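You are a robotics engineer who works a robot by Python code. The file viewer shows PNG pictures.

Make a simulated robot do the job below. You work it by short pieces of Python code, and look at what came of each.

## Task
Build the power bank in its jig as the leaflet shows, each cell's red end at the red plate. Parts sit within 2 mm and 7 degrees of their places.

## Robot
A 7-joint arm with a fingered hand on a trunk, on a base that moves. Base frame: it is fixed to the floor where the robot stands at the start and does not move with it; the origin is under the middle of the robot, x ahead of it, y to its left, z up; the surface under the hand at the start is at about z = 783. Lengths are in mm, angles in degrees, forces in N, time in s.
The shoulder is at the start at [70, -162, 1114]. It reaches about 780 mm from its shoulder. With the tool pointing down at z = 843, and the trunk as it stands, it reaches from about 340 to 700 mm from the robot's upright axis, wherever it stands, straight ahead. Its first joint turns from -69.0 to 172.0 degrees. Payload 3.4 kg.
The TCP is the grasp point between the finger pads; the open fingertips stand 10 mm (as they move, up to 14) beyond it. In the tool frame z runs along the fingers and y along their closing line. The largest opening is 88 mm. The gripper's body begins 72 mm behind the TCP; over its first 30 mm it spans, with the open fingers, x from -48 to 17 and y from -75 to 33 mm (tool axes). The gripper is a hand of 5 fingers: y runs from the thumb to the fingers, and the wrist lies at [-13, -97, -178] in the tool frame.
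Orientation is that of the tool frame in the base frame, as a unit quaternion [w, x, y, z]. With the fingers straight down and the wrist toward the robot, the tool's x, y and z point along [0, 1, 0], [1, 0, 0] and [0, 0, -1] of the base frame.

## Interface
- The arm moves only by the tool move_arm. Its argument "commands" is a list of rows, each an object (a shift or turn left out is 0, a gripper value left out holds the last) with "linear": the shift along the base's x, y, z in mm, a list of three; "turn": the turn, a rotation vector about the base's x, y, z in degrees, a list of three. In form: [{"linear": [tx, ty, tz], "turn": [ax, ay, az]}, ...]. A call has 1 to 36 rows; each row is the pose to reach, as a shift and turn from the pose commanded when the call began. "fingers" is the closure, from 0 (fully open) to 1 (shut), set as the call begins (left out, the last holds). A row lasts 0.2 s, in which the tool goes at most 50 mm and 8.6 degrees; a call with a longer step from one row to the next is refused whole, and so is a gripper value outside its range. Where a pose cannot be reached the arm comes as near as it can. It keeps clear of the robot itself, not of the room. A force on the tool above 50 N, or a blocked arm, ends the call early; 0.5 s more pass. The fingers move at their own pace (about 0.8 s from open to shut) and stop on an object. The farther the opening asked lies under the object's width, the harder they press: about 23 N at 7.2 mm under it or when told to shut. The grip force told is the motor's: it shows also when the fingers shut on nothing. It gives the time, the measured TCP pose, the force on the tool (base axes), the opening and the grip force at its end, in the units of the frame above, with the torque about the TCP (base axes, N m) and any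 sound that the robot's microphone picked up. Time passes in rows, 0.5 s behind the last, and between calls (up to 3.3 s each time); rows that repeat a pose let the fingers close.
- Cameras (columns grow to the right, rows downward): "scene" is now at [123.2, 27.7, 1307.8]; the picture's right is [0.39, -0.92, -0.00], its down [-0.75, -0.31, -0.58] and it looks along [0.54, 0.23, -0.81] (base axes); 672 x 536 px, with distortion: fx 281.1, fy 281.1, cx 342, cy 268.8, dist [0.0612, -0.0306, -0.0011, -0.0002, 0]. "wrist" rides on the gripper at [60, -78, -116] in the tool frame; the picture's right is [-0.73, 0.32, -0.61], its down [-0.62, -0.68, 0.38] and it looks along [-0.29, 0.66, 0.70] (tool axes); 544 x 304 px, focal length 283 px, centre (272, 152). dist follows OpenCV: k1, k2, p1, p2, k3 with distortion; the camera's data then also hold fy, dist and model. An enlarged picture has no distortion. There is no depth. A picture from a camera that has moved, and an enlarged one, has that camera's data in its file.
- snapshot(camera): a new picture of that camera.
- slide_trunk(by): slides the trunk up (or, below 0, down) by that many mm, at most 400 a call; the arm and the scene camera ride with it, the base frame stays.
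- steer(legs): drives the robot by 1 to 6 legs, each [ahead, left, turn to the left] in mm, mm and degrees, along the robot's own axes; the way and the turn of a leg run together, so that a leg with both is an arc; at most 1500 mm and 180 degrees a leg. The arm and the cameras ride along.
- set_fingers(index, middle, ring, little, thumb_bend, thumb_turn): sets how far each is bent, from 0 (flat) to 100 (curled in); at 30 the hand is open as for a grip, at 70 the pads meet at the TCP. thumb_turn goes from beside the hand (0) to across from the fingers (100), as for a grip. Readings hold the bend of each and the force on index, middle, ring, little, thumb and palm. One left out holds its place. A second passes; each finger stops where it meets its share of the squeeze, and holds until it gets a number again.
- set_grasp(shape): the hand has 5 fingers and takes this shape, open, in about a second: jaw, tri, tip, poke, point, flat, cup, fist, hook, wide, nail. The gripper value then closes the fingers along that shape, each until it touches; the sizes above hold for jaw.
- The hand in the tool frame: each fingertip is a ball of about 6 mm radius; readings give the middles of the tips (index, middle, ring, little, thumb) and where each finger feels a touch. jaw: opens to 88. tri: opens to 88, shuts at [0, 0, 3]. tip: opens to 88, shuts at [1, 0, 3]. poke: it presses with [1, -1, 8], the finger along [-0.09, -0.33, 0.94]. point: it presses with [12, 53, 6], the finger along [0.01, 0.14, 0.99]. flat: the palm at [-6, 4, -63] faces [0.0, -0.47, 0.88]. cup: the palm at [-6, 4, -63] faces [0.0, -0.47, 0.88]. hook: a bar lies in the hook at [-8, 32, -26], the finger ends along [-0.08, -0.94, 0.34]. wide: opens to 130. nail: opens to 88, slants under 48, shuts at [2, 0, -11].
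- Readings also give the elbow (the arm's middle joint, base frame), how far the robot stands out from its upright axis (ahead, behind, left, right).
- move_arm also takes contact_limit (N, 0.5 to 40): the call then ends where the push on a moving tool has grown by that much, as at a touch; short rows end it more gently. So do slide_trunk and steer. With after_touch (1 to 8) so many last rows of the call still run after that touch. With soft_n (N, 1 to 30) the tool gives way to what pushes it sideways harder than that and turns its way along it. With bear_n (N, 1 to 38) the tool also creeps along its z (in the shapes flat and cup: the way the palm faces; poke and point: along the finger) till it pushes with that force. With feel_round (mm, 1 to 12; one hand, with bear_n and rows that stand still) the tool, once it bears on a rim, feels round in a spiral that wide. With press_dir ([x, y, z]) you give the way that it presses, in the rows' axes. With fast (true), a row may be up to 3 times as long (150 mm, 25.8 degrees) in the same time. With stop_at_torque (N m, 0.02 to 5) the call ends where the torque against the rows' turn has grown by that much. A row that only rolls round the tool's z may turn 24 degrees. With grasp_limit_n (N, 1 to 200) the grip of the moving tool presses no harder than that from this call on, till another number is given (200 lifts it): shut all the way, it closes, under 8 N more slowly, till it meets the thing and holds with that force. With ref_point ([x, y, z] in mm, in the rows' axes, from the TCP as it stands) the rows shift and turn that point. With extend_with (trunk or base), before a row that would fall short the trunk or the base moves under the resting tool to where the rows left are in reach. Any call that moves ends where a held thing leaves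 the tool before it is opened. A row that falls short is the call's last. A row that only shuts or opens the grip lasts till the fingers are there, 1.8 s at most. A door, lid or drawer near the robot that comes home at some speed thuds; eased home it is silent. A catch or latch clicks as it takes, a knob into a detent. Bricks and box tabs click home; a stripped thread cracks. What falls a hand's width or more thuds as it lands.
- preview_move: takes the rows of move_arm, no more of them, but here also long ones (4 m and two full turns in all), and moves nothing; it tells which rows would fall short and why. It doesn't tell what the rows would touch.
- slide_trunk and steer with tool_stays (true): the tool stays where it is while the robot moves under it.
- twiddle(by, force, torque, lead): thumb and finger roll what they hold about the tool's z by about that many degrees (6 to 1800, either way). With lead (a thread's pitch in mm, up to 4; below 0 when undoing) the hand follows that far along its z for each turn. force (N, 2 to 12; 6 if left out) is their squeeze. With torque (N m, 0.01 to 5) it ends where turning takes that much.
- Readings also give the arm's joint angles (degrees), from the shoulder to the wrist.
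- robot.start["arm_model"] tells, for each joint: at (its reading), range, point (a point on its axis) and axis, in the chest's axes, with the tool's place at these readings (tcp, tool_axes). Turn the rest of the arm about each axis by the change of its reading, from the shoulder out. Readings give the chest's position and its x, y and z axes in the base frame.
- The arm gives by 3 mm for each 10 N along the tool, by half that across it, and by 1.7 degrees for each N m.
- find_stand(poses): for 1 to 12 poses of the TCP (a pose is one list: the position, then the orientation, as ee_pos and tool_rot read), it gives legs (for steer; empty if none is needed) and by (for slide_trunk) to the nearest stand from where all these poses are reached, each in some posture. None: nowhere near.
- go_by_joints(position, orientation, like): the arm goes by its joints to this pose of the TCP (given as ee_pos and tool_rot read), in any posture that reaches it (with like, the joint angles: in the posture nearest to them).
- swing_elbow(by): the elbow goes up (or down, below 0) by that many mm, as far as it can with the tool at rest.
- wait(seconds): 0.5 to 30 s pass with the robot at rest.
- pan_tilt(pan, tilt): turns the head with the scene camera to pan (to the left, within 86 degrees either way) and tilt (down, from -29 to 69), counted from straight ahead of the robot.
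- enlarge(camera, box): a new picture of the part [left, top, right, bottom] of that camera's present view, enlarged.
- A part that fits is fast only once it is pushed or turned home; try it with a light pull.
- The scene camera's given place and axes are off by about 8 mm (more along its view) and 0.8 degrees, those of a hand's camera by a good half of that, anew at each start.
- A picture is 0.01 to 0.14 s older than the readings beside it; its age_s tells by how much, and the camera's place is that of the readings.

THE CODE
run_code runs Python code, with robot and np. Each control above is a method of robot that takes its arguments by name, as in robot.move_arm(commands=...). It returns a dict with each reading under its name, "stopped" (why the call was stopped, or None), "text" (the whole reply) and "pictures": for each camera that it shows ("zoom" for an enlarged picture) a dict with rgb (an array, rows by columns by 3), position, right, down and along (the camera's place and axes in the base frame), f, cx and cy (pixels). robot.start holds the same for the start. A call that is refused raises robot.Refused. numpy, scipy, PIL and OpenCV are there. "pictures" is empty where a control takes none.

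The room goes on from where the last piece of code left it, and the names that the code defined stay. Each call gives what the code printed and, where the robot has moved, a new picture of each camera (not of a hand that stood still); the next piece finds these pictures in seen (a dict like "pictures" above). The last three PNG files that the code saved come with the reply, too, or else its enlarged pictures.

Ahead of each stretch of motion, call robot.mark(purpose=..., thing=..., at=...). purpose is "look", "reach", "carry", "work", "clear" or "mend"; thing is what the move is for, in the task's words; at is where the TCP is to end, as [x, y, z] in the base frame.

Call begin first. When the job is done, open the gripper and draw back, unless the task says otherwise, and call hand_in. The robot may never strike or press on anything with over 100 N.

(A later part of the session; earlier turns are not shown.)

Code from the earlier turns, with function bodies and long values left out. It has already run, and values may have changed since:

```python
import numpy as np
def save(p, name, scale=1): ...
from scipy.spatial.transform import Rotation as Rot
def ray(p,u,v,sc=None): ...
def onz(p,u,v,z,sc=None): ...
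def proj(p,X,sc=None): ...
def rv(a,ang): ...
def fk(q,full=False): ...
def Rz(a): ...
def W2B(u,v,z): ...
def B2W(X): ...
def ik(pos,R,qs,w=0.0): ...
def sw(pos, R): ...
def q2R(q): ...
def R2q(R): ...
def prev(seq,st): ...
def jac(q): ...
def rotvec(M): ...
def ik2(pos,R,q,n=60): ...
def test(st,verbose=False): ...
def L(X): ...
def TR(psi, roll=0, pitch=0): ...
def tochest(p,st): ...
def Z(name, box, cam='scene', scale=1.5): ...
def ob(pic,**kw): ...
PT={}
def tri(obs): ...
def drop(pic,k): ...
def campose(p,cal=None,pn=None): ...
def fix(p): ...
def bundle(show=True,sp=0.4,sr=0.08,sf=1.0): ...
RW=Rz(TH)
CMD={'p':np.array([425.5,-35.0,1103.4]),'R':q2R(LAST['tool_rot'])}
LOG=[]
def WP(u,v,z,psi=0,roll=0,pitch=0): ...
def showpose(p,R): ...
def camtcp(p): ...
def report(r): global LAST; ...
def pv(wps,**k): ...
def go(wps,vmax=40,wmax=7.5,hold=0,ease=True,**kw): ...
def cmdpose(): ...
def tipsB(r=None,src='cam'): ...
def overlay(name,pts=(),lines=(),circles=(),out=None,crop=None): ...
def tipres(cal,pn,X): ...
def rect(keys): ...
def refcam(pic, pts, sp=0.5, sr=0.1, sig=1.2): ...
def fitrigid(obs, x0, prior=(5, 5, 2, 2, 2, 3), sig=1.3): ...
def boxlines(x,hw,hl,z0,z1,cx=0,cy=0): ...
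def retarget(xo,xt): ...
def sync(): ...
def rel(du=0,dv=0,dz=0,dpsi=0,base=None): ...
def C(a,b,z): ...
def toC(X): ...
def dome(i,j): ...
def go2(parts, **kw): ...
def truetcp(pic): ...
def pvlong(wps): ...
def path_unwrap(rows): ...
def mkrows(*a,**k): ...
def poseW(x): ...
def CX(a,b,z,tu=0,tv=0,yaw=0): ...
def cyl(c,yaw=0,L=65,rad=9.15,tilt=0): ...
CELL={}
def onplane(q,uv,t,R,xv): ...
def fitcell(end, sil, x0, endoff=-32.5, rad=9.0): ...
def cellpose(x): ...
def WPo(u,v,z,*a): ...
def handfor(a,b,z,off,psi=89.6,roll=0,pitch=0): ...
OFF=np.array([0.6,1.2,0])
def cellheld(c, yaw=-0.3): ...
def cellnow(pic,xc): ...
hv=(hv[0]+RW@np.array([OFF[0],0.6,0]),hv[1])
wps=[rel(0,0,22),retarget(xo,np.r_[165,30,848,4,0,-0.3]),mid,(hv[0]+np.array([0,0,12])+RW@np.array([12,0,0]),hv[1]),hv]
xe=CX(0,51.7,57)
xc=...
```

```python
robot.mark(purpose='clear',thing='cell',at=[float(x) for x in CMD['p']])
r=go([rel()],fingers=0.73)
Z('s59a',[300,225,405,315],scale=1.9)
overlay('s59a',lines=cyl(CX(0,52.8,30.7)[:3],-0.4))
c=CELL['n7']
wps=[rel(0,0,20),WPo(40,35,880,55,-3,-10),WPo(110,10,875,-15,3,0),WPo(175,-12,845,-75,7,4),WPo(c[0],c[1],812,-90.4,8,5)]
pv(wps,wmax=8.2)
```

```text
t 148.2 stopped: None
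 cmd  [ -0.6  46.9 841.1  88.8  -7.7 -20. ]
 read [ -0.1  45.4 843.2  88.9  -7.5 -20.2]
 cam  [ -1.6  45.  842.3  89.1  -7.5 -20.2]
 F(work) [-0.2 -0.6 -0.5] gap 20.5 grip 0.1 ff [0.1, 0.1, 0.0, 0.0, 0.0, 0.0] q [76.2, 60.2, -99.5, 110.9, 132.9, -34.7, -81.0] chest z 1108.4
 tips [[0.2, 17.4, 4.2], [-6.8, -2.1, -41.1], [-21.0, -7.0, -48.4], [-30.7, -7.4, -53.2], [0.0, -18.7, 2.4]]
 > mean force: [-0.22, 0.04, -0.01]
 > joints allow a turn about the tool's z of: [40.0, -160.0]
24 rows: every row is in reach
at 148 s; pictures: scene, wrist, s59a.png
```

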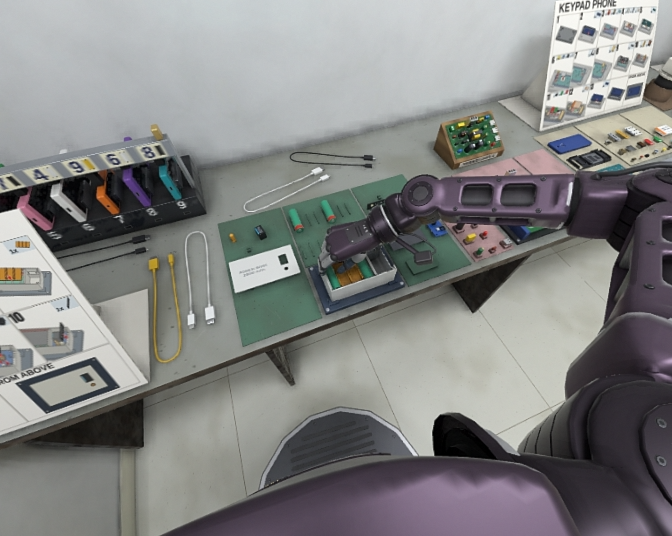

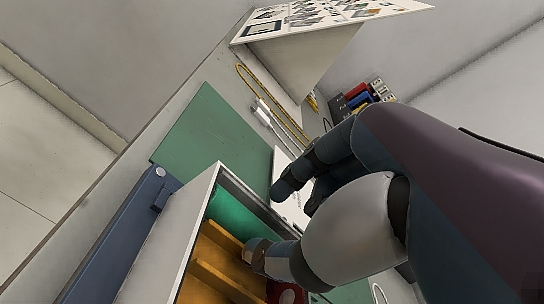

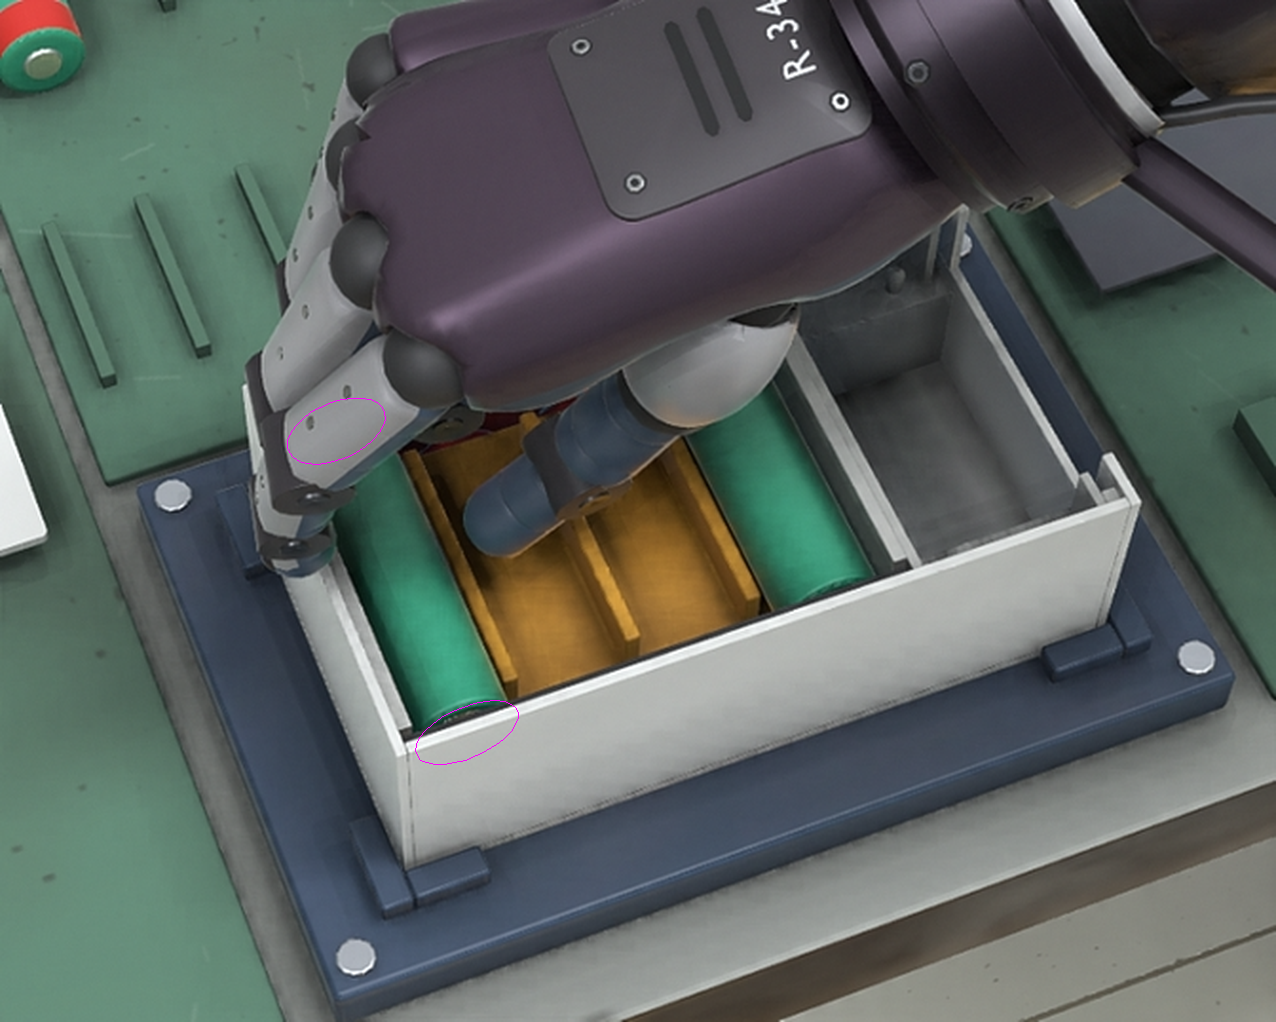

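```python
c=CELL['n7']
w1=[rel(0,0,20),WPo(60,25,872,89.6,-8,-10),WPo(175,-12,842,89.6,-8),WPo(c[0],c[1],812,89.6,-8),WPo(c[0],c[1],795,89.6,-8),WPo(c[0],c[1],820,89.6,-8)]
for pit in (0,10):
  for rl in (-8,0,8):
    w2=[WPo(150,-5,865,40,-8),WPo(80,0,875,-25,-4),WPo(10,3,865,-80,rl,pit),WPo(0,3,840,-90.4,rl,pit)]
    print(pit,rl); pvlong(w1+w2)
```

```text
0 -8
every row is in reach
0 0
would fall short: row 10 (row 10: joint 3, 7 at its end (1 is at the shoulder); short by 7.0 mm and 2.0 degrees; another posture of the arm reaches the last pose; with extend_with the robot looks for a place from which the rows are in reach)
0 8
would fall short: row 9, 10 (row 9: joint 6, 7 at its end (1 is at the shoulder); short by 9.0 mm and 6.0 degrees; another posture of the arm reaches the last pose; with extend_with the robot looks for a place from which the rows are in reach)
10 -8
would fall short: row 10 (row 10: joint 3 at its end (1 is at the shoulder); short by 16.0 mm and 213.0 degrees; another posture of the arm reaches the last pose; with extend_with the robot looks for a place from which the rows are in reach)
10 0
every row is in reach
10 8
would fall short: row 10 (row 10: joint 6, 7 at its end (1 is at the shoulder); short by 24.0 mm and 9.0 degrees; another posture of the arm reaches the last pose; with extend_with the robot looks for a place from which the rows are in reach)
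at 148 s; pictures: scene, wrist
```

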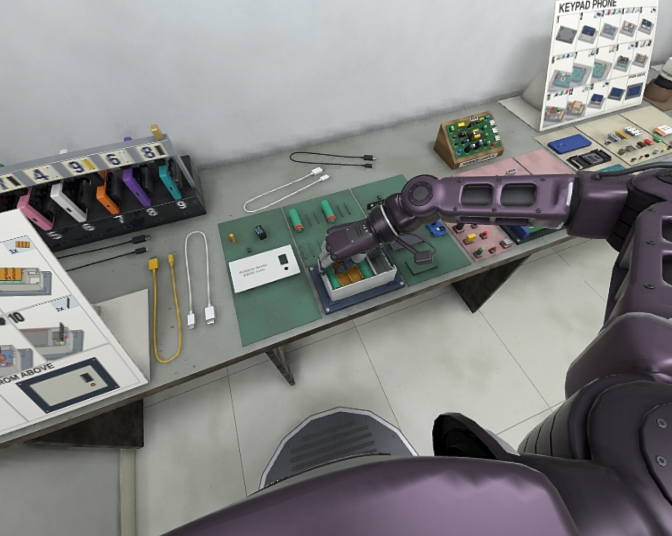

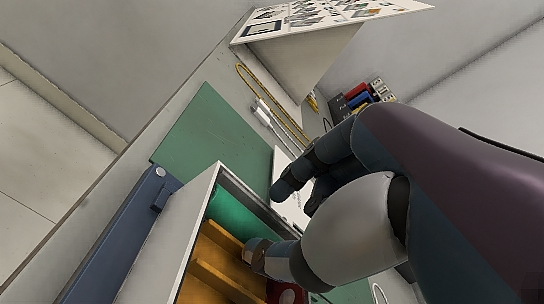

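```python
c=CELL['n7']
robot.mark(purpose='reach',thing='cell',at=[float(x) for x in W2B(c[0],c[1],795)])
wps=[rel(0,0,20),WPo(40,35,880,55,-3,-10),WPo(110,10,875,-15,3,0),WPo(175,-12,845,-75,7,4),WPo(c[0],c[1],812,-90.4,8,5)]
r=go(wps,wmax=8.2,fingers=0.69)
Z('w60a',[140,95,340,290],cam='wrist',scale=2.2)
overlay('w60a',lines=cyl(c,-0.3))
Z('s60a',[280,170,420,290],scale=1.5)
```

```text
t 153.5 stopped: None
 cmd  [191.8 -14.1 812.  -89.7   8.    4.9]
 read [192.6 -12.7 813.  -89.5   8.3   4.9]
 cam  [192.3 -14.9 812.5 -89.5   8.3   4.8]
 F(work) [0. 0. 0.] gap 26.3 grip 0.1 ff [0.0, 0.0, 0.1, 0.0, 0.1, 0.1] q [94.0, 9.9, -127.0, 63.5, 82.4, -78.5, 143.5] chest z 1112.2
 tips [[0.1, 19.9, 4.3], [-7.2, -2.4, -40.7], [-20.7, -5.8, -45.9], [-29.9, -7.1, -52.0], [0.4, -20.1, 1.3]]
 > joints allow a turn about the tool's z of: [20.0, -190.0]
at 154 s; pictures: scene, wrist, w60a.png, s60a.png
```

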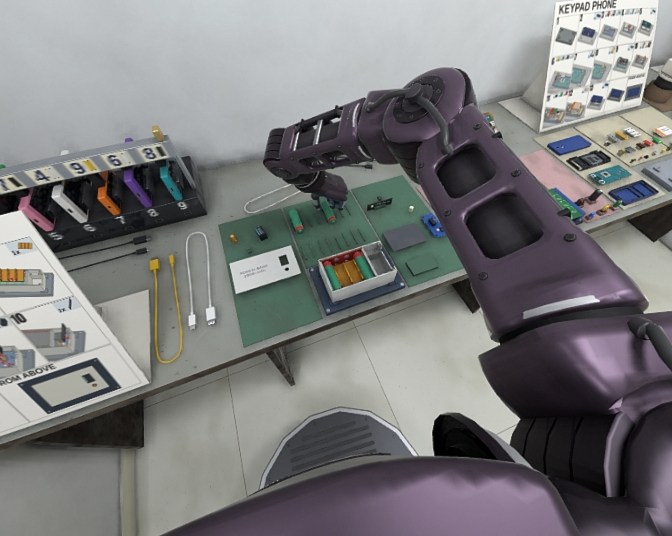

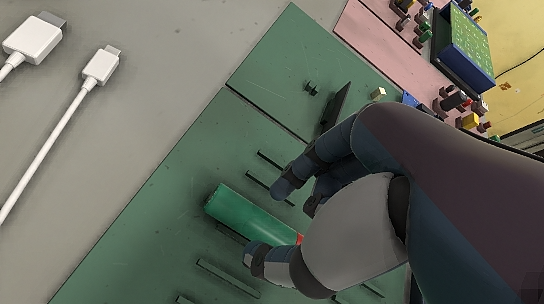

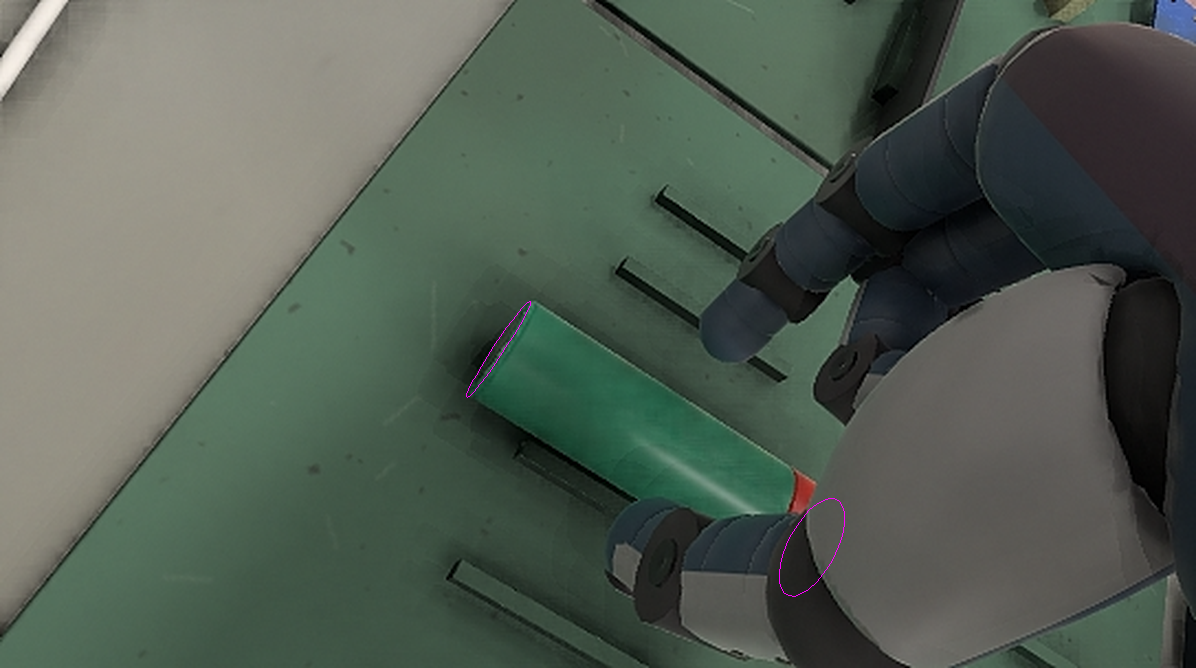

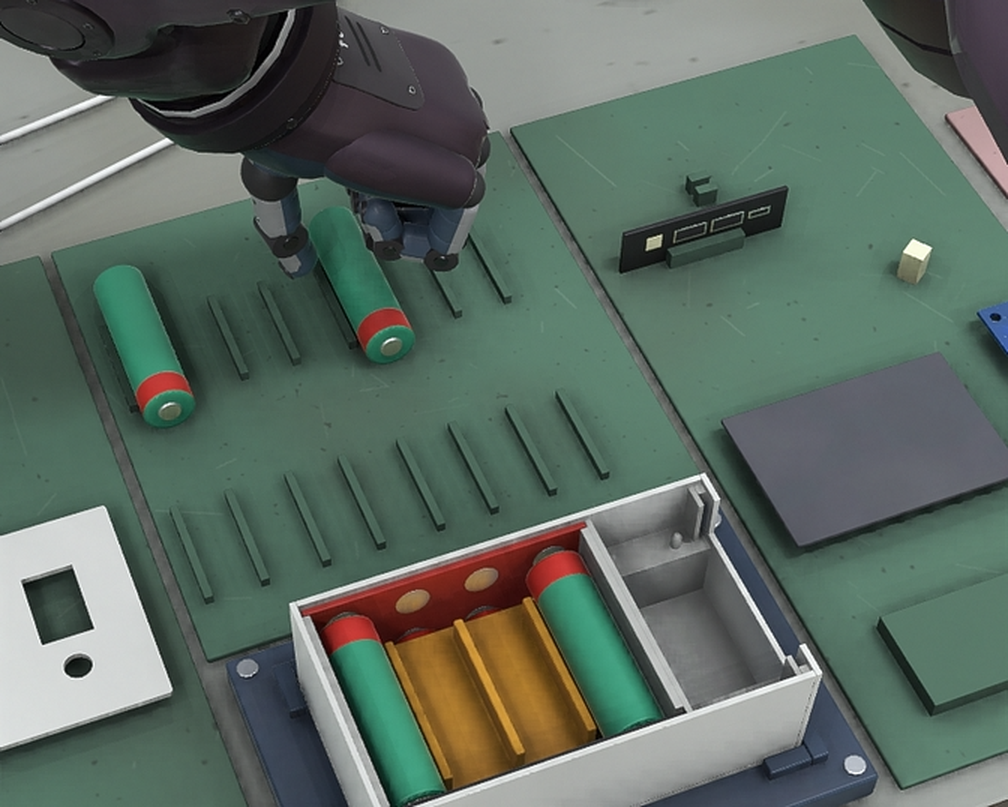

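```python
r=go([rel(-0.8,-0.3,-17.3,-0.6)],contact_limit=4)
t=B2W(LOG[-1]['cam'][0])
if r['stopped'] is None and max(r['finger forces'])<0.6 and abs(t[1]-c[1])<1.6 and abs(t[0]-c[0])<3 and 793.5<t[2]<796.5:
    r=go([rel()],fingers=0.9,grasp_limit_n=7)
    xo=cellheld(c); print(xo)
```

```text
t 154.6 stopped: None
 cmd  [191.  -14.4 794.7 -90.3   8.    4.9]
 read [192.9 -12.8 794.8 -90.2   8.3   4.9]
 cam  [191.1 -15.5 795.  -90.1   8.3   4.8]
 F(work) [-1.  -0.2  0. ] gap 26.3 grip 0.0 ff [0.0, 0.0, 0.0, 0.0, 0.1, 0.0] q [91.5, 9.1, -127.0, 61.1, 81.5, -77.5, 143.8] chest z 1112.2
 tips [[0.1, 19.9, 4.3], [-7.2, -2.4, -40.7], [-20.7, -5.8, -45.9], [-29.9, -7.1, -52.0], [0.4, -20.1, 1.3]]
 > joints allow a turn about the tool's z of: [20.0, -190.0]
t 155.7 stopped: None
 cmd  [191.  -14.4 794.7 -90.3   8.    4.9]
 read [191.  -13.4 795.8 -90.2   8.3   4.8]
 cam  [192.3 -15.3 795.3 -90.2   8.2   4.7]
 F(work) [-0.6 -1.8  1.8] gap 14.7 grip 6.8 ff [6.3, 0.1, 0.1, 0.0, 4.3, 0.0] q [91.5, 9.2, -127.0, 61.1, 81.5, -77.5, 143.8] chest z 1112.2
 tips [[1.7, 12.0, 2.9], [-7.6, -2.9, -40.8], [-21.0, -5.8, -48.2], [-30.0, -6.9, -52.5], [0.2, -13.6, 1.9]]
 > mean force: [-0.04, -0.56, 0.21]
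 > touch: [[0.2, 9.2, 4.1], -, -, -, [0.2, -9.1, 2.5]]
 > joints allow a turn about the tool's z of: [20.0, -190.0]
[190.  -14.4 791.2   0.    0.   -0.3]
at 156 s; pictures: scene, wrist
```

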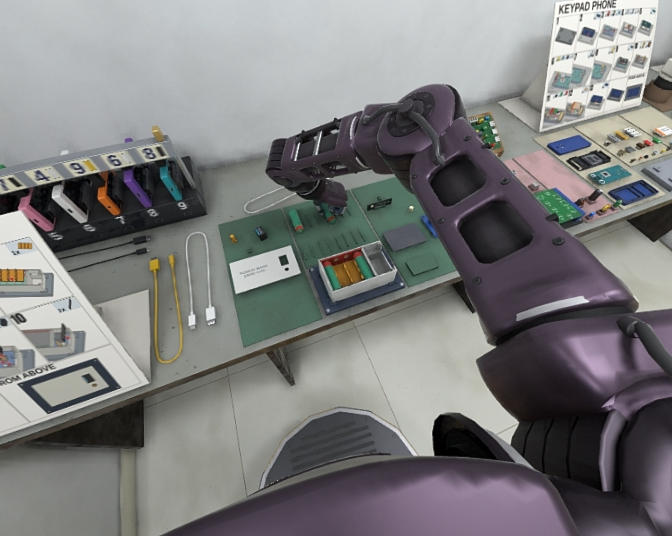

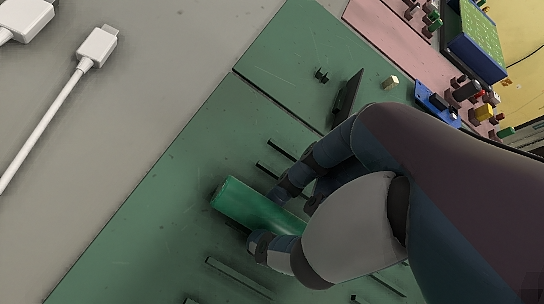

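```python
def rotheld(xo,target,dyaw,du=0,dv=0):
    # hand pose that puts the held thing's point xo at work point target, turned by dyaw, then tilted about work u, v
    to=W2B(*xo[:3]); D=RW@Rot.from_rotvec(np.radians([du,dv,0])).as_matrix()@Rz(dyaw)@RW.T
    return (W2B(*target)+D@(CMD['p']-to), D@CMD['R'])
tg=B2W(C(0,8.7,56))+OFF*[1,0.7,1]
hv=rotheld(xo,tg,179.9,-7)
wps=[rel(0,0,20),rotheld(xo,[178,-12,845],15),rotheld(xo,[125,-4,872],80),rotheld(xo,[50,3,872],150,-4),rotheld(xo,tg+[6,0,10],176,-7),hv]
print(showpose(*hv)); pv(wps,wmax=8.2)
```

```text
[ -1.1   4.3 850.3  89.6   8.   11.9]
24 rows: every row is in reach
at 156 s; pictures: scene, wrist
```

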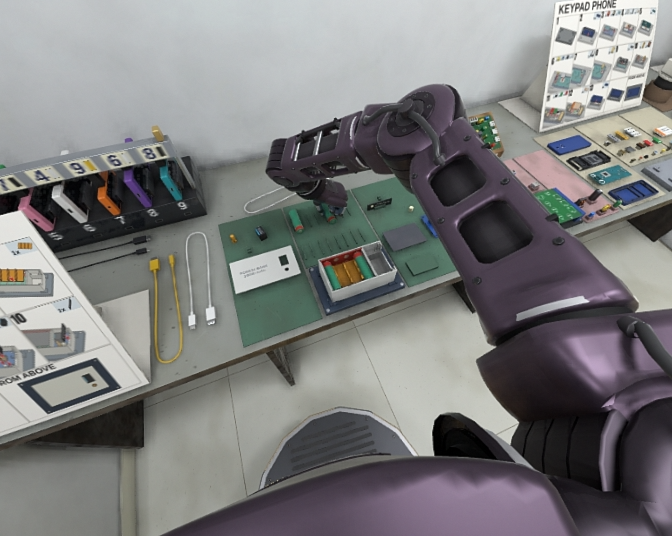

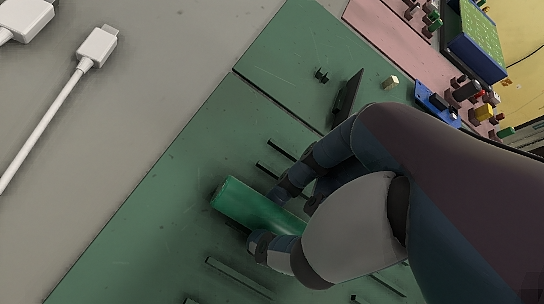

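```python
robot.mark(purpose='carry',thing='cell',at=[float(x) for x in hv[0]-np.array([0,0,12])])
r=go(wps,wmax=8.2)
Z('w61a',[140,95,340,290],cam='wrist',scale=2.2)
Z('s61a',[300,225,405,315],scale=1.9)
xe=CX(0,8.7,56)
overlay('w61a',pts=[PT[k] for k in ['CNL','CFL','CFR','CNR','sNL']],lines=cyl(xe[:3],-0.4))
overlay('s61a',pts=[PT[k] for k in ['CNL','CFL','CFR','CNR','sNL','sFL','sNR']],lines=cyl(xe[:3],-0.4))
```

```text
t 161.0 stopped: None
 cmd  [ -1.1   4.3 850.3  89.6   8.   11.9]
 read [ -0.9   4.3 851.7  89.9   8.1  11.8]
 cam  [ -1.7   3.6 851.6  89.9   8.2  11.8]
 F(work) [-0.6  0.3 -0.3] gap 13.8 grip 7.3 ff [6.5, 0.0, 0.0, 0.1, 6.2, 0.0] q [96.9, 47.3, -113.0, 105.7, 114.4, -57.9, -45.8] chest z 1109.7
 tips [[1.7, 12.0, 2.9], [-6.6, -1.4, -49.0], [-20.9, -4.5, -54.9], [-30.5, -5.5, -59.1], [1.3, -13.8, 2.1]]
 > touch: [[0.3, 8.8, 2.7], -, -, -, [2.1, -9.9, 2.5]]
 > joints allow a turn about the tool's z of: [180.0, -60.0]
at 161 s; pictures: scene, wrist, w61a.png, s61a.png
```

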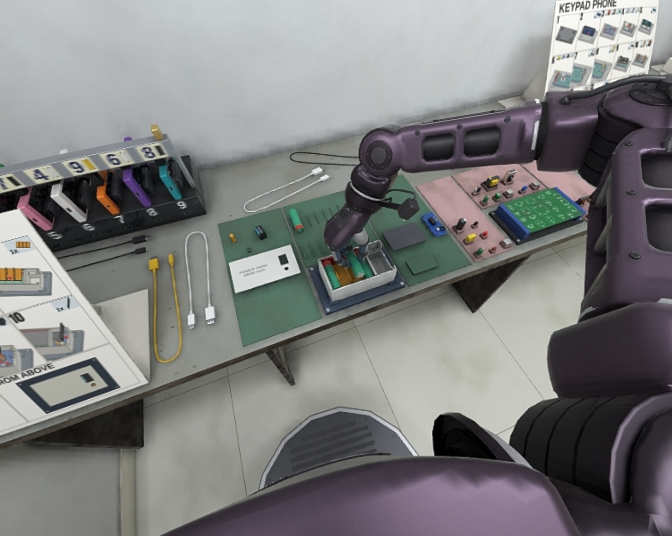

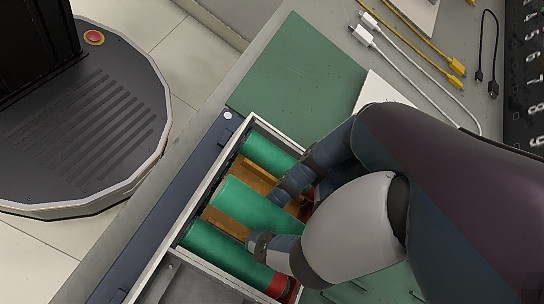

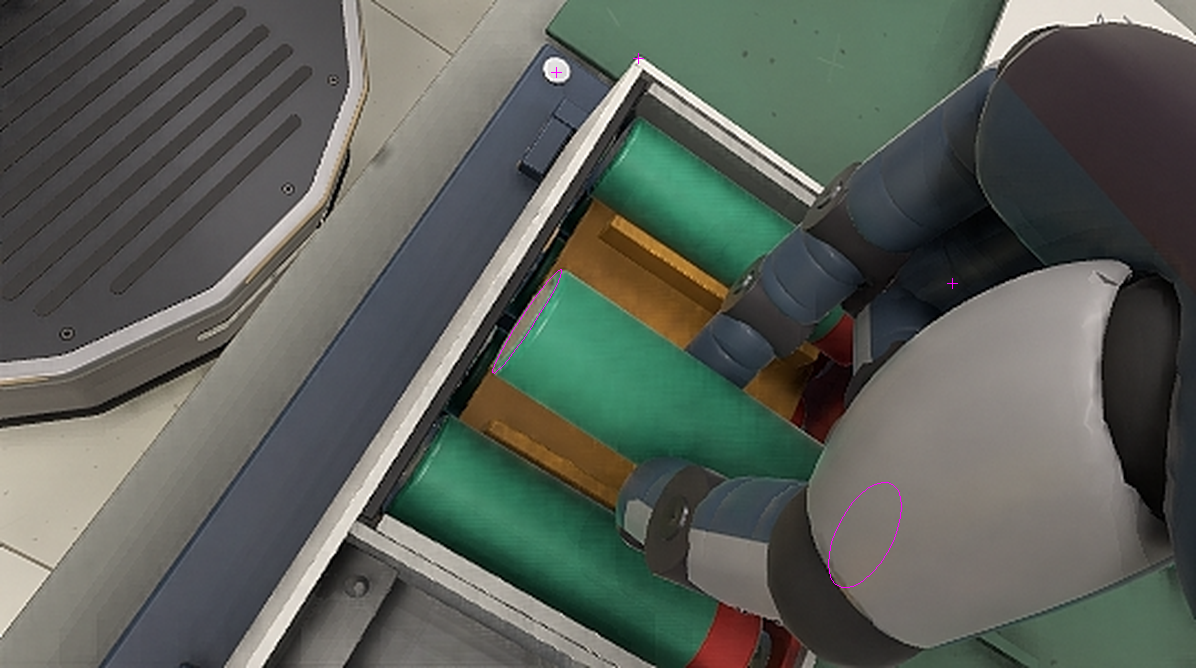

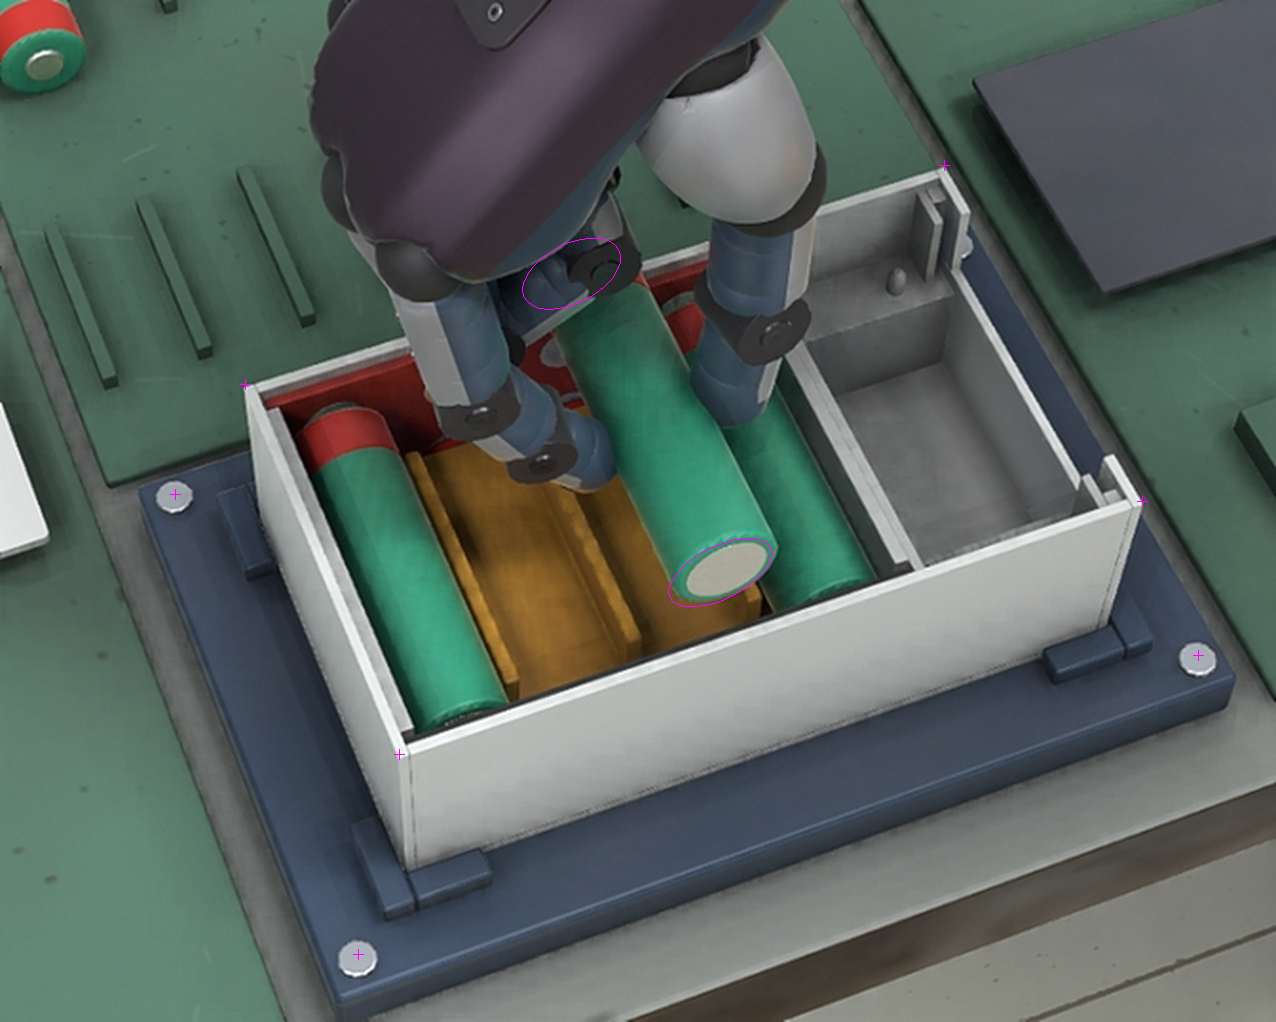

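```python
refcam('s61a',{'sFL':(174,497),'sNL':(357,958),'sNR':(1197,659),'CFL':(245,386),'CFR':(943,167)})
refcam('w61a',{'sNL':(557,70),'CNL':(639,57)})
xc=fitcell([('s61a',(726,570)),('w61a',(526,321))],[('s61a',(557,335)),('s61a',(662,562)),('s61a',(652,298)),('s61a',(765,520)),('w61a',(575,274)),('w61a',(815,440)),('w61a',(505,378)),('w61a',(630,460))],[0,8.7,56,0,0])
d=np.array([-0.2,8.7,43.5])-xc[:3]; print(d)
if abs(d[0])<2 and abs(d[1])<2:
    r=go([rel(d[0],d[1],-3),rel(d[0],d[1],d[2])],contact_limit=3)
    print(cellnow('w61a',xc))
    Z('s62a',[300,225,405,315],scale=1.9)
    overlay('s62a',lines=cyl(CX(0,8.5,43.5)[:3],-0.4))
```

```text
refcam ('scene', 93) [ 0.05 -0.07  0.01 -0.05 -0.01  0.01] before [ 1.2 -3.   1.8 -3.   1.6 -3.5  0.3 -1.5  1.6 -1.7] after [-0.1 -0.7  0.3 -0.5  0.3 -0.8 -0.9  0.9  0.5  1. ]
refcam ('wrist', 93) [ 0.06 -0.19 -0.11 -0.04 -0.01 -0.01] before [-0.   2.3 -0.2  1.7] after [ 0.1  0.6 -0.1 -0.2]
cell [-0.34  7.3  57.91 -0.91 -0.73] res [ 0.8 -0.4  0.5 -0.   1.9  0.5 -1.1 -0.3 -1.1  0.5  1.5 -0.1 -0.9 -0. ]
[  0.1   1.4 -14.4]
t 162.0 stopped: None
 cmd  [ -1.    5.7 835.9  89.6   8.   11.9]
 read [ -0.8   4.7 837.6  89.8   8.2  11.9]
 cam  [ -1.2   4.4 834.9  89.8   8.3  11.8]
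 F(work) [ 0.5 -0.2 -0.4] gap 13.8 grip 7.4 ff [6.3, 0.0, 0.0, 0.1, 6.3, 0.0] q [94.8, 46.6, -113.3, 104.8, 113.1, -56.4, -46.1] chest z 1109.8
 tips [[1.7, 12.0, 2.9], [-6.6, -1.4, -49.0], [-20.9, -4.5, -54.9], [-30.5, -5.5, -59.1], [1.3, -13.8, 2.1]]
 > touch: [[0.5, 7.5, 2.8], -, -, -, [0.5, -10.2, 2.7]]
 > joints allow a turn about the tool's z of: [180.0, -70.0]
[-0.   8.3 41.4]
at 162 s; pictures: scene, wrist, s62a.png
```

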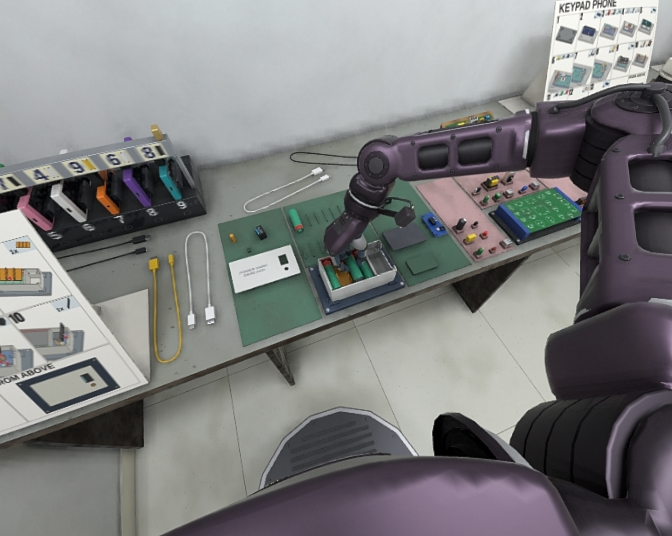

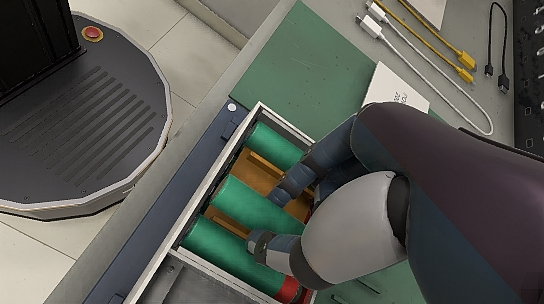

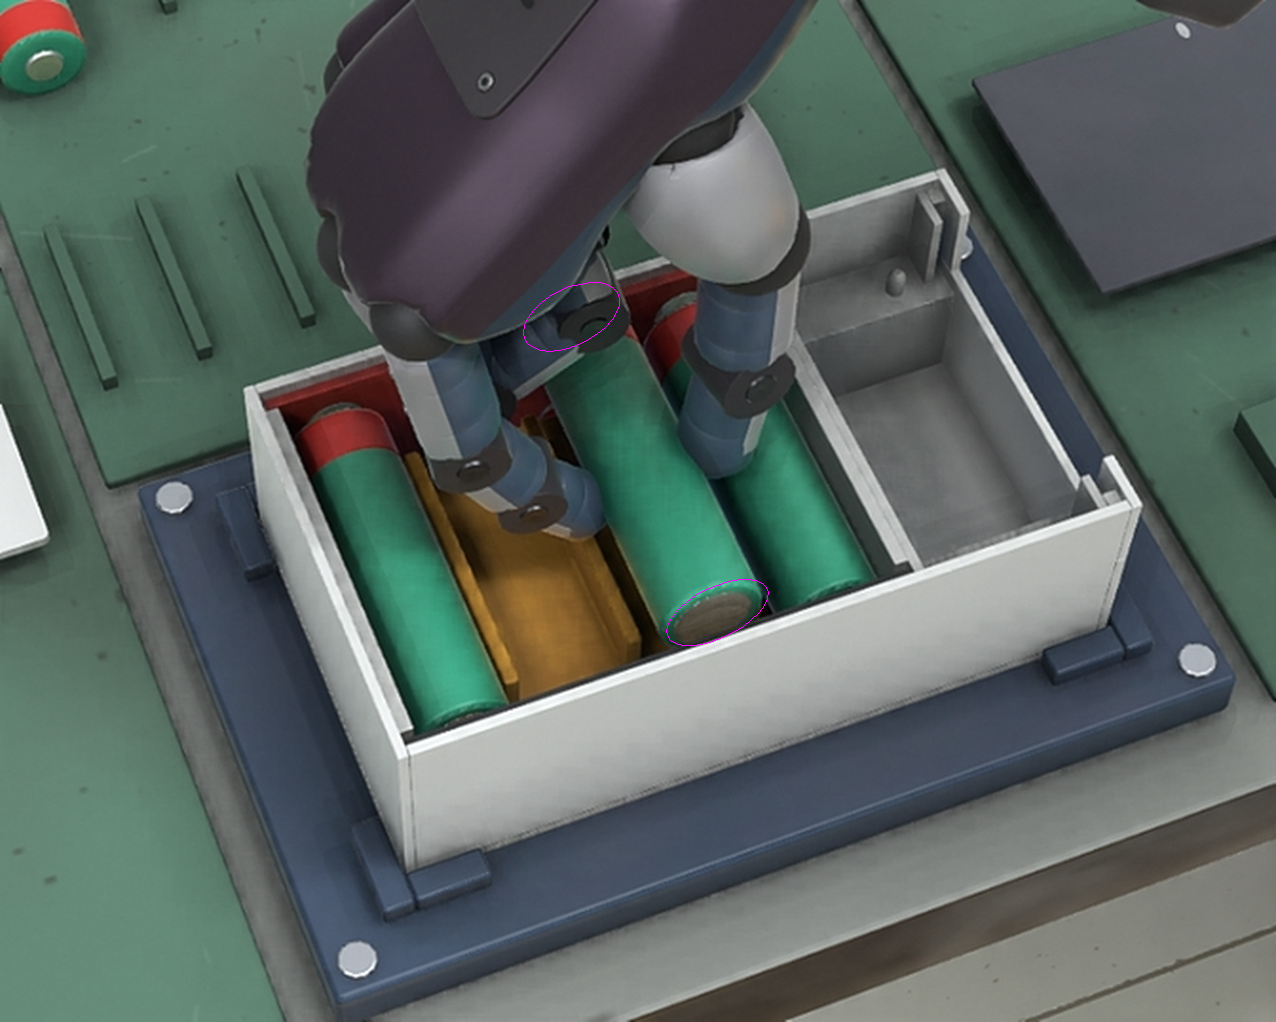

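```python
robot.mark(purpose='clear',thing='cell',at=[float(x) for x in CMD['p']])
r=go([rel(0,0,1.0)],fingers=0.73)
Z('s63a',[300,225,405,315],scale=1.9)
c=CELL['n5']
wps=[rel(0,0,22),WPo(40,15,880,55,8,8),WPo(110,40,875,-15,8,5),WPo(175,62,845,-75,8,5),WPo(c[0],c[1],812,-90.8,9,5)]
pv(wps,wmax=8.2)
pvlong(wps+[WPo(c[0],c[1],795,-90.8,9,5)])
```

```text
t 162.7 stopped: None
 cmd  [ -1.    5.7 836.9  89.6   8.   11.9]
 read [  0.6   4.6 837.   89.8   8.2  12.1]
 cam  [  0.7   3.7 838.9  89.7   8.1  11.8]
 F(work) [-0.9 -0.9  1.2] gap 18.7 grip 0.0 ff [0.0, 0.1, 0.1, 0.0, 0.0, 0.0] q [95.0, 46.6, -113.2, 104.7, 113.3, -56.6, -46.2] chest z 1109.8
 tips [[0.7, 13.6, 3.4], [-6.6, -1.4, -49.0], [-20.9, -4.5, -54.9], [-30.5, -5.5, -59.1], [1.6, -17.5, 2.6]]
 > joints allow a turn about the tool's z of: [180.0, -70.0]
24 rows: every row is in reach
every row is in reach
at 163 s; pictures: scene, wrist, s63a.png
```

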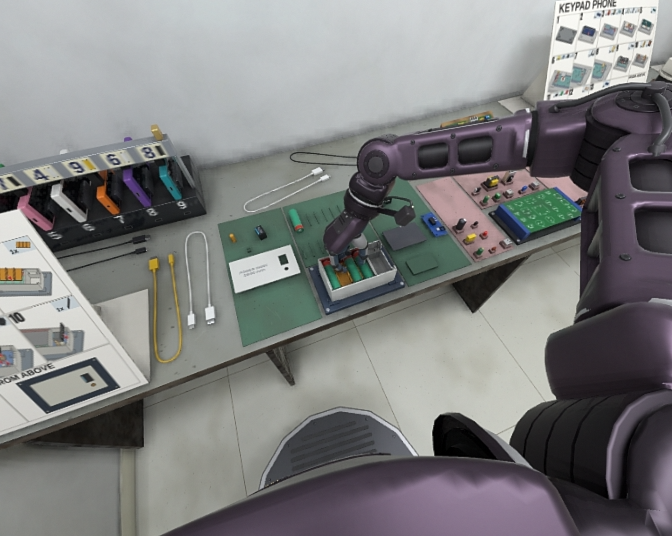

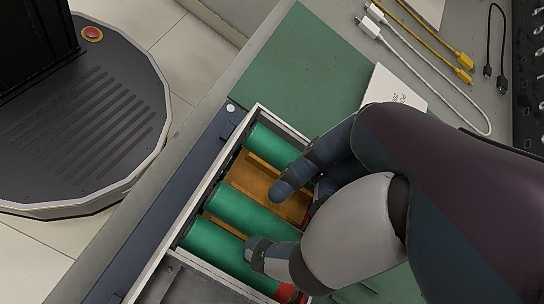

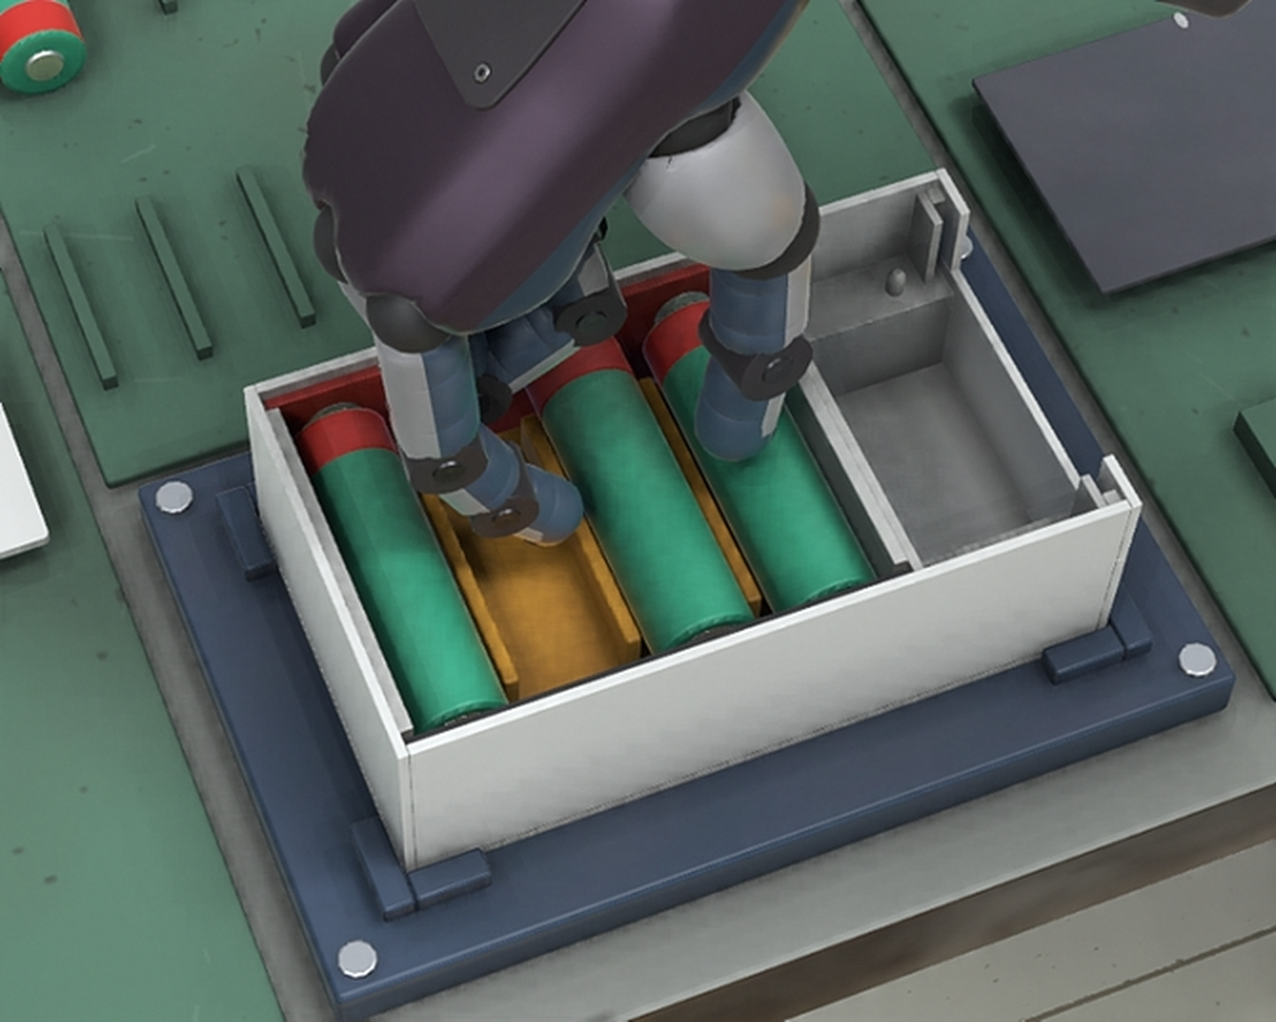

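```python
robot.mark(purpose='reach',thing='cell',at=[float(x) for x in W2B(c[0],c[1],795)])
r=go(wps,wmax=8.2,fingers=0.69)
Z('w64a',[140,95,340,290],cam='wrist',scale=2.2)
overlay('w64a',lines=cyl(c,-0.3))
```

```text
t 168.8 stopped: None
 cmd  [192.1  66.7 812.  -90.    9.    4.9]
 read [193.2  66.5 813.1 -89.8   9.3   5. ]
 cam  [193.9  65.4 814.2 -89.8   9.3   4.9]
 F(work) [0.7 0.2 0. ] gap 26.4 grip 0.0 ff [0.0, 0.0, 0.1, 0.0, 0.0, 0.0] q [93.0, -1.4, -126.4, 56.8, 86.3, -81.7, 147.1] chest z 1108.4
 tips [[-0.2, 19.9, 4.3], [-6.9, -3.5, -39.8], [-21.0, -5.8, -46.9], [-29.4, -6.5, -52.6], [-0.2, -18.9, 1.7]]
 > joints allow a turn about the tool's z of: [10.0, -200.0]
at 169 s; pictures: scene, wrist, w64a.png
```

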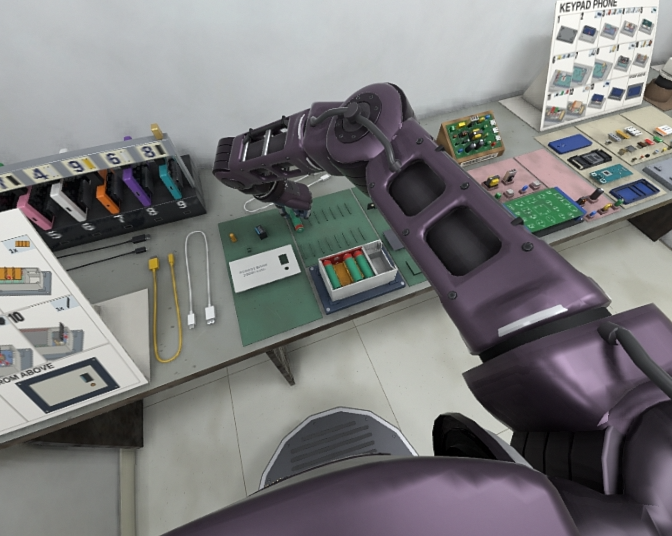

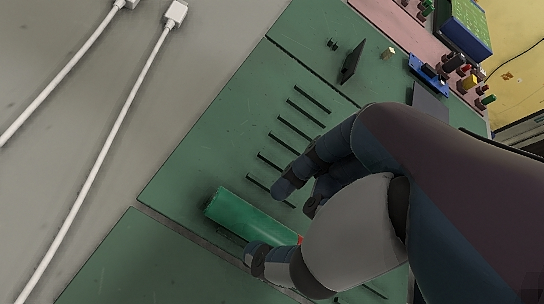

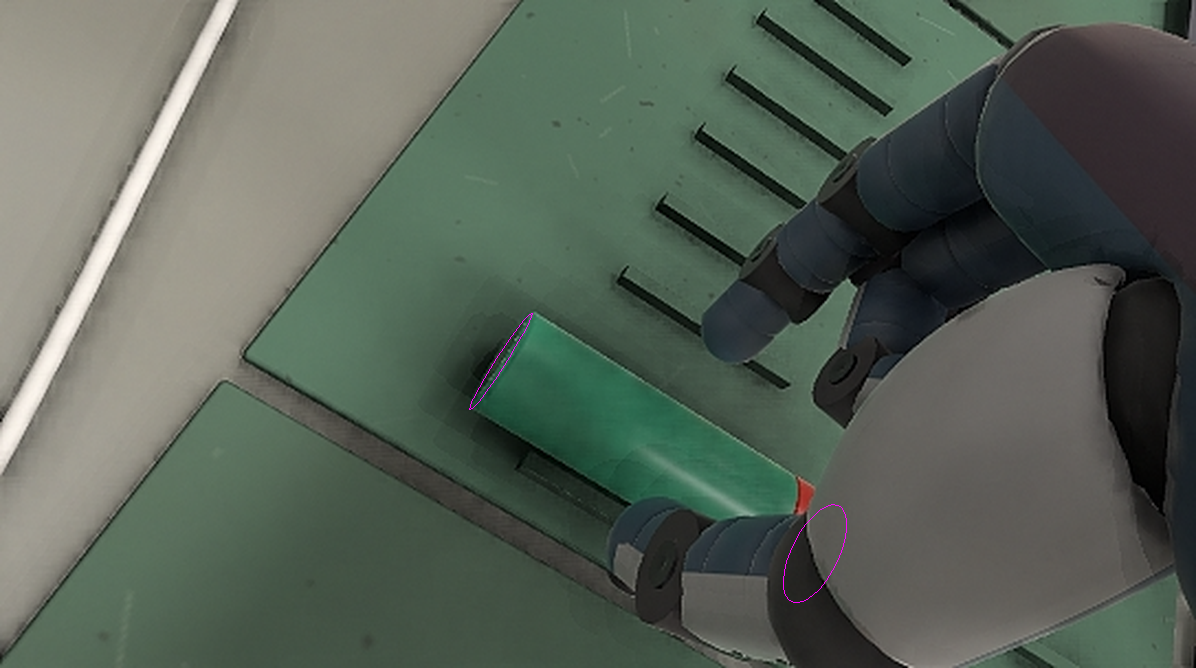

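```python
r=go([rel(-2.2,-0.1,-18.8,-0.4)],contact_limit=4)
t=B2W(LOG[-1]['cam'][0])
if r['stopped'] is None and max(r['finger forces'])<0.6 and abs(t[1]-c[1])<1.6 and abs(t[0]-c[0])<3 and 793.3<t[2]<796.7:
    r=go([rel()],fingers=0.9,grasp_limit_n=7)
    xo=cellheld(c); print(xo)
    tg=B2W(C(0,30.6,55))+OFF*[1,1.5,1]
    hv=rotheld(xo,tg,180.1,3)
    wps=[rel(0,0,20),rotheld(xo,[178,62,845],15),rotheld(xo,[125,48,872],80),rotheld(xo,[50,32,872],150,2),rotheld(xo,tg+[6,0,10],176,3),hv]
    print(showpose(*hv)); pv(wps,wmax=8.2)
```

```text
t 170.0 stopped: None
 cmd  [189.9  66.6 793.2 -90.4   9.    4.9]
 read [189.5  66.8 793.6 -90.4   9.3   4.9]
 cam  [189.1  67.2 794.4 -90.3   9.2   4.9]
 F(work) [-0.3  0.3  1.2] gap 26.5 grip 0.1 ff [0.5, 0.0, 0.0, 0.0, 0.0, 0.0] q [90.7, -1.8, -126.7, 55.8, 85.2, -80.8, 148.3] chest z 1108.4
 tips [[-0.2, 19.9, 4.3], [-6.9, -3.5, -39.8], [-21.0, -5.8, -46.9], [-29.4, -6.5, -52.6], [-0.2, -18.9, 1.7]]
 > touch: [[-5.4, 21.0, 10.1], -, -, -, -]
 > joints allow a turn about the tool's z of: [20.0, -200.0]
at 170 s; pictures: scene, wrist
```

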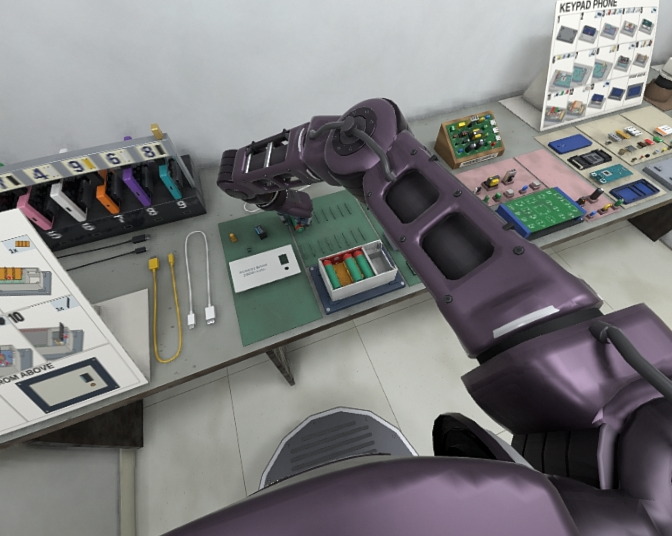

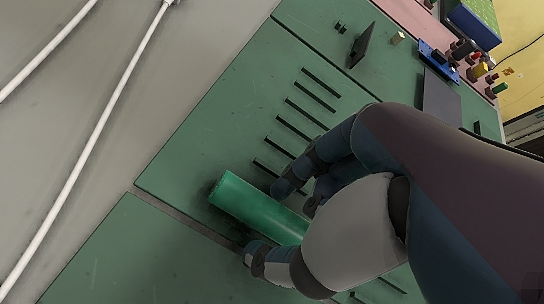

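```python
r=go([rel(1.2,-1.3,1.5)],hold=4,fingers=0.9,grasp_limit_n=7)
xo=cellheld(c); print(xo)
tg=B2W(C(0,30.6,55))+OFF*[1,1.5,1]
hv=rotheld(xo,tg,180.1,3)
wps=[rel(0,0,20),rotheld(xo,[178,62,845],15),rotheld(xo,[125,48,872],80),rotheld(xo,[50,32,872],150,2),rotheld(xo,tg+[6,0,10],176,3),hv]
print(showpose(*hv)); pv(wps,wmax=8.2)
```

```text
t 171.4 stopped: None
 cmd  [191.1  65.3 794.7 -90.4   9.    4.9]
 read [191.   65.  796.  -90.4   9.2   5. ]
 cam  [191.   64.9 795.8 -90.3   9.1   4.9]
 F(work) [ 0.1 -0.3  0. ] gap 13.9 grip 7.0 ff [6.9, 0.1, 0.1, 0.1, 6.1, 0.1] q [90.7, -1.7, -126.7, 55.5, 85.2, -80.8, 147.9] chest z 1108.4
 tips [[0.6, 11.6, 3.3], [-6.6, -3.1, -44.5], [-20.9, -5.8, -49.3], [-29.8, -6.0, -55.5], [-0.3, -15.2, 1.7]]
 > mean force: [-0.21, -0.45, 0.14]
 > touch: [[0.5, 8.0, 3.8], -, -, -, [0.0, -11.3, 3.4]]
 > joints allow a turn about the tool's z of: [20.0, -200.0]
[191.6  65.9 790.7   0.    0.   -0.3]
[  0.6  27.2 849.9  89.7   9.    1.9]
24 rows: every row is in reach
at 171 s; pictures: scene, wrist
```

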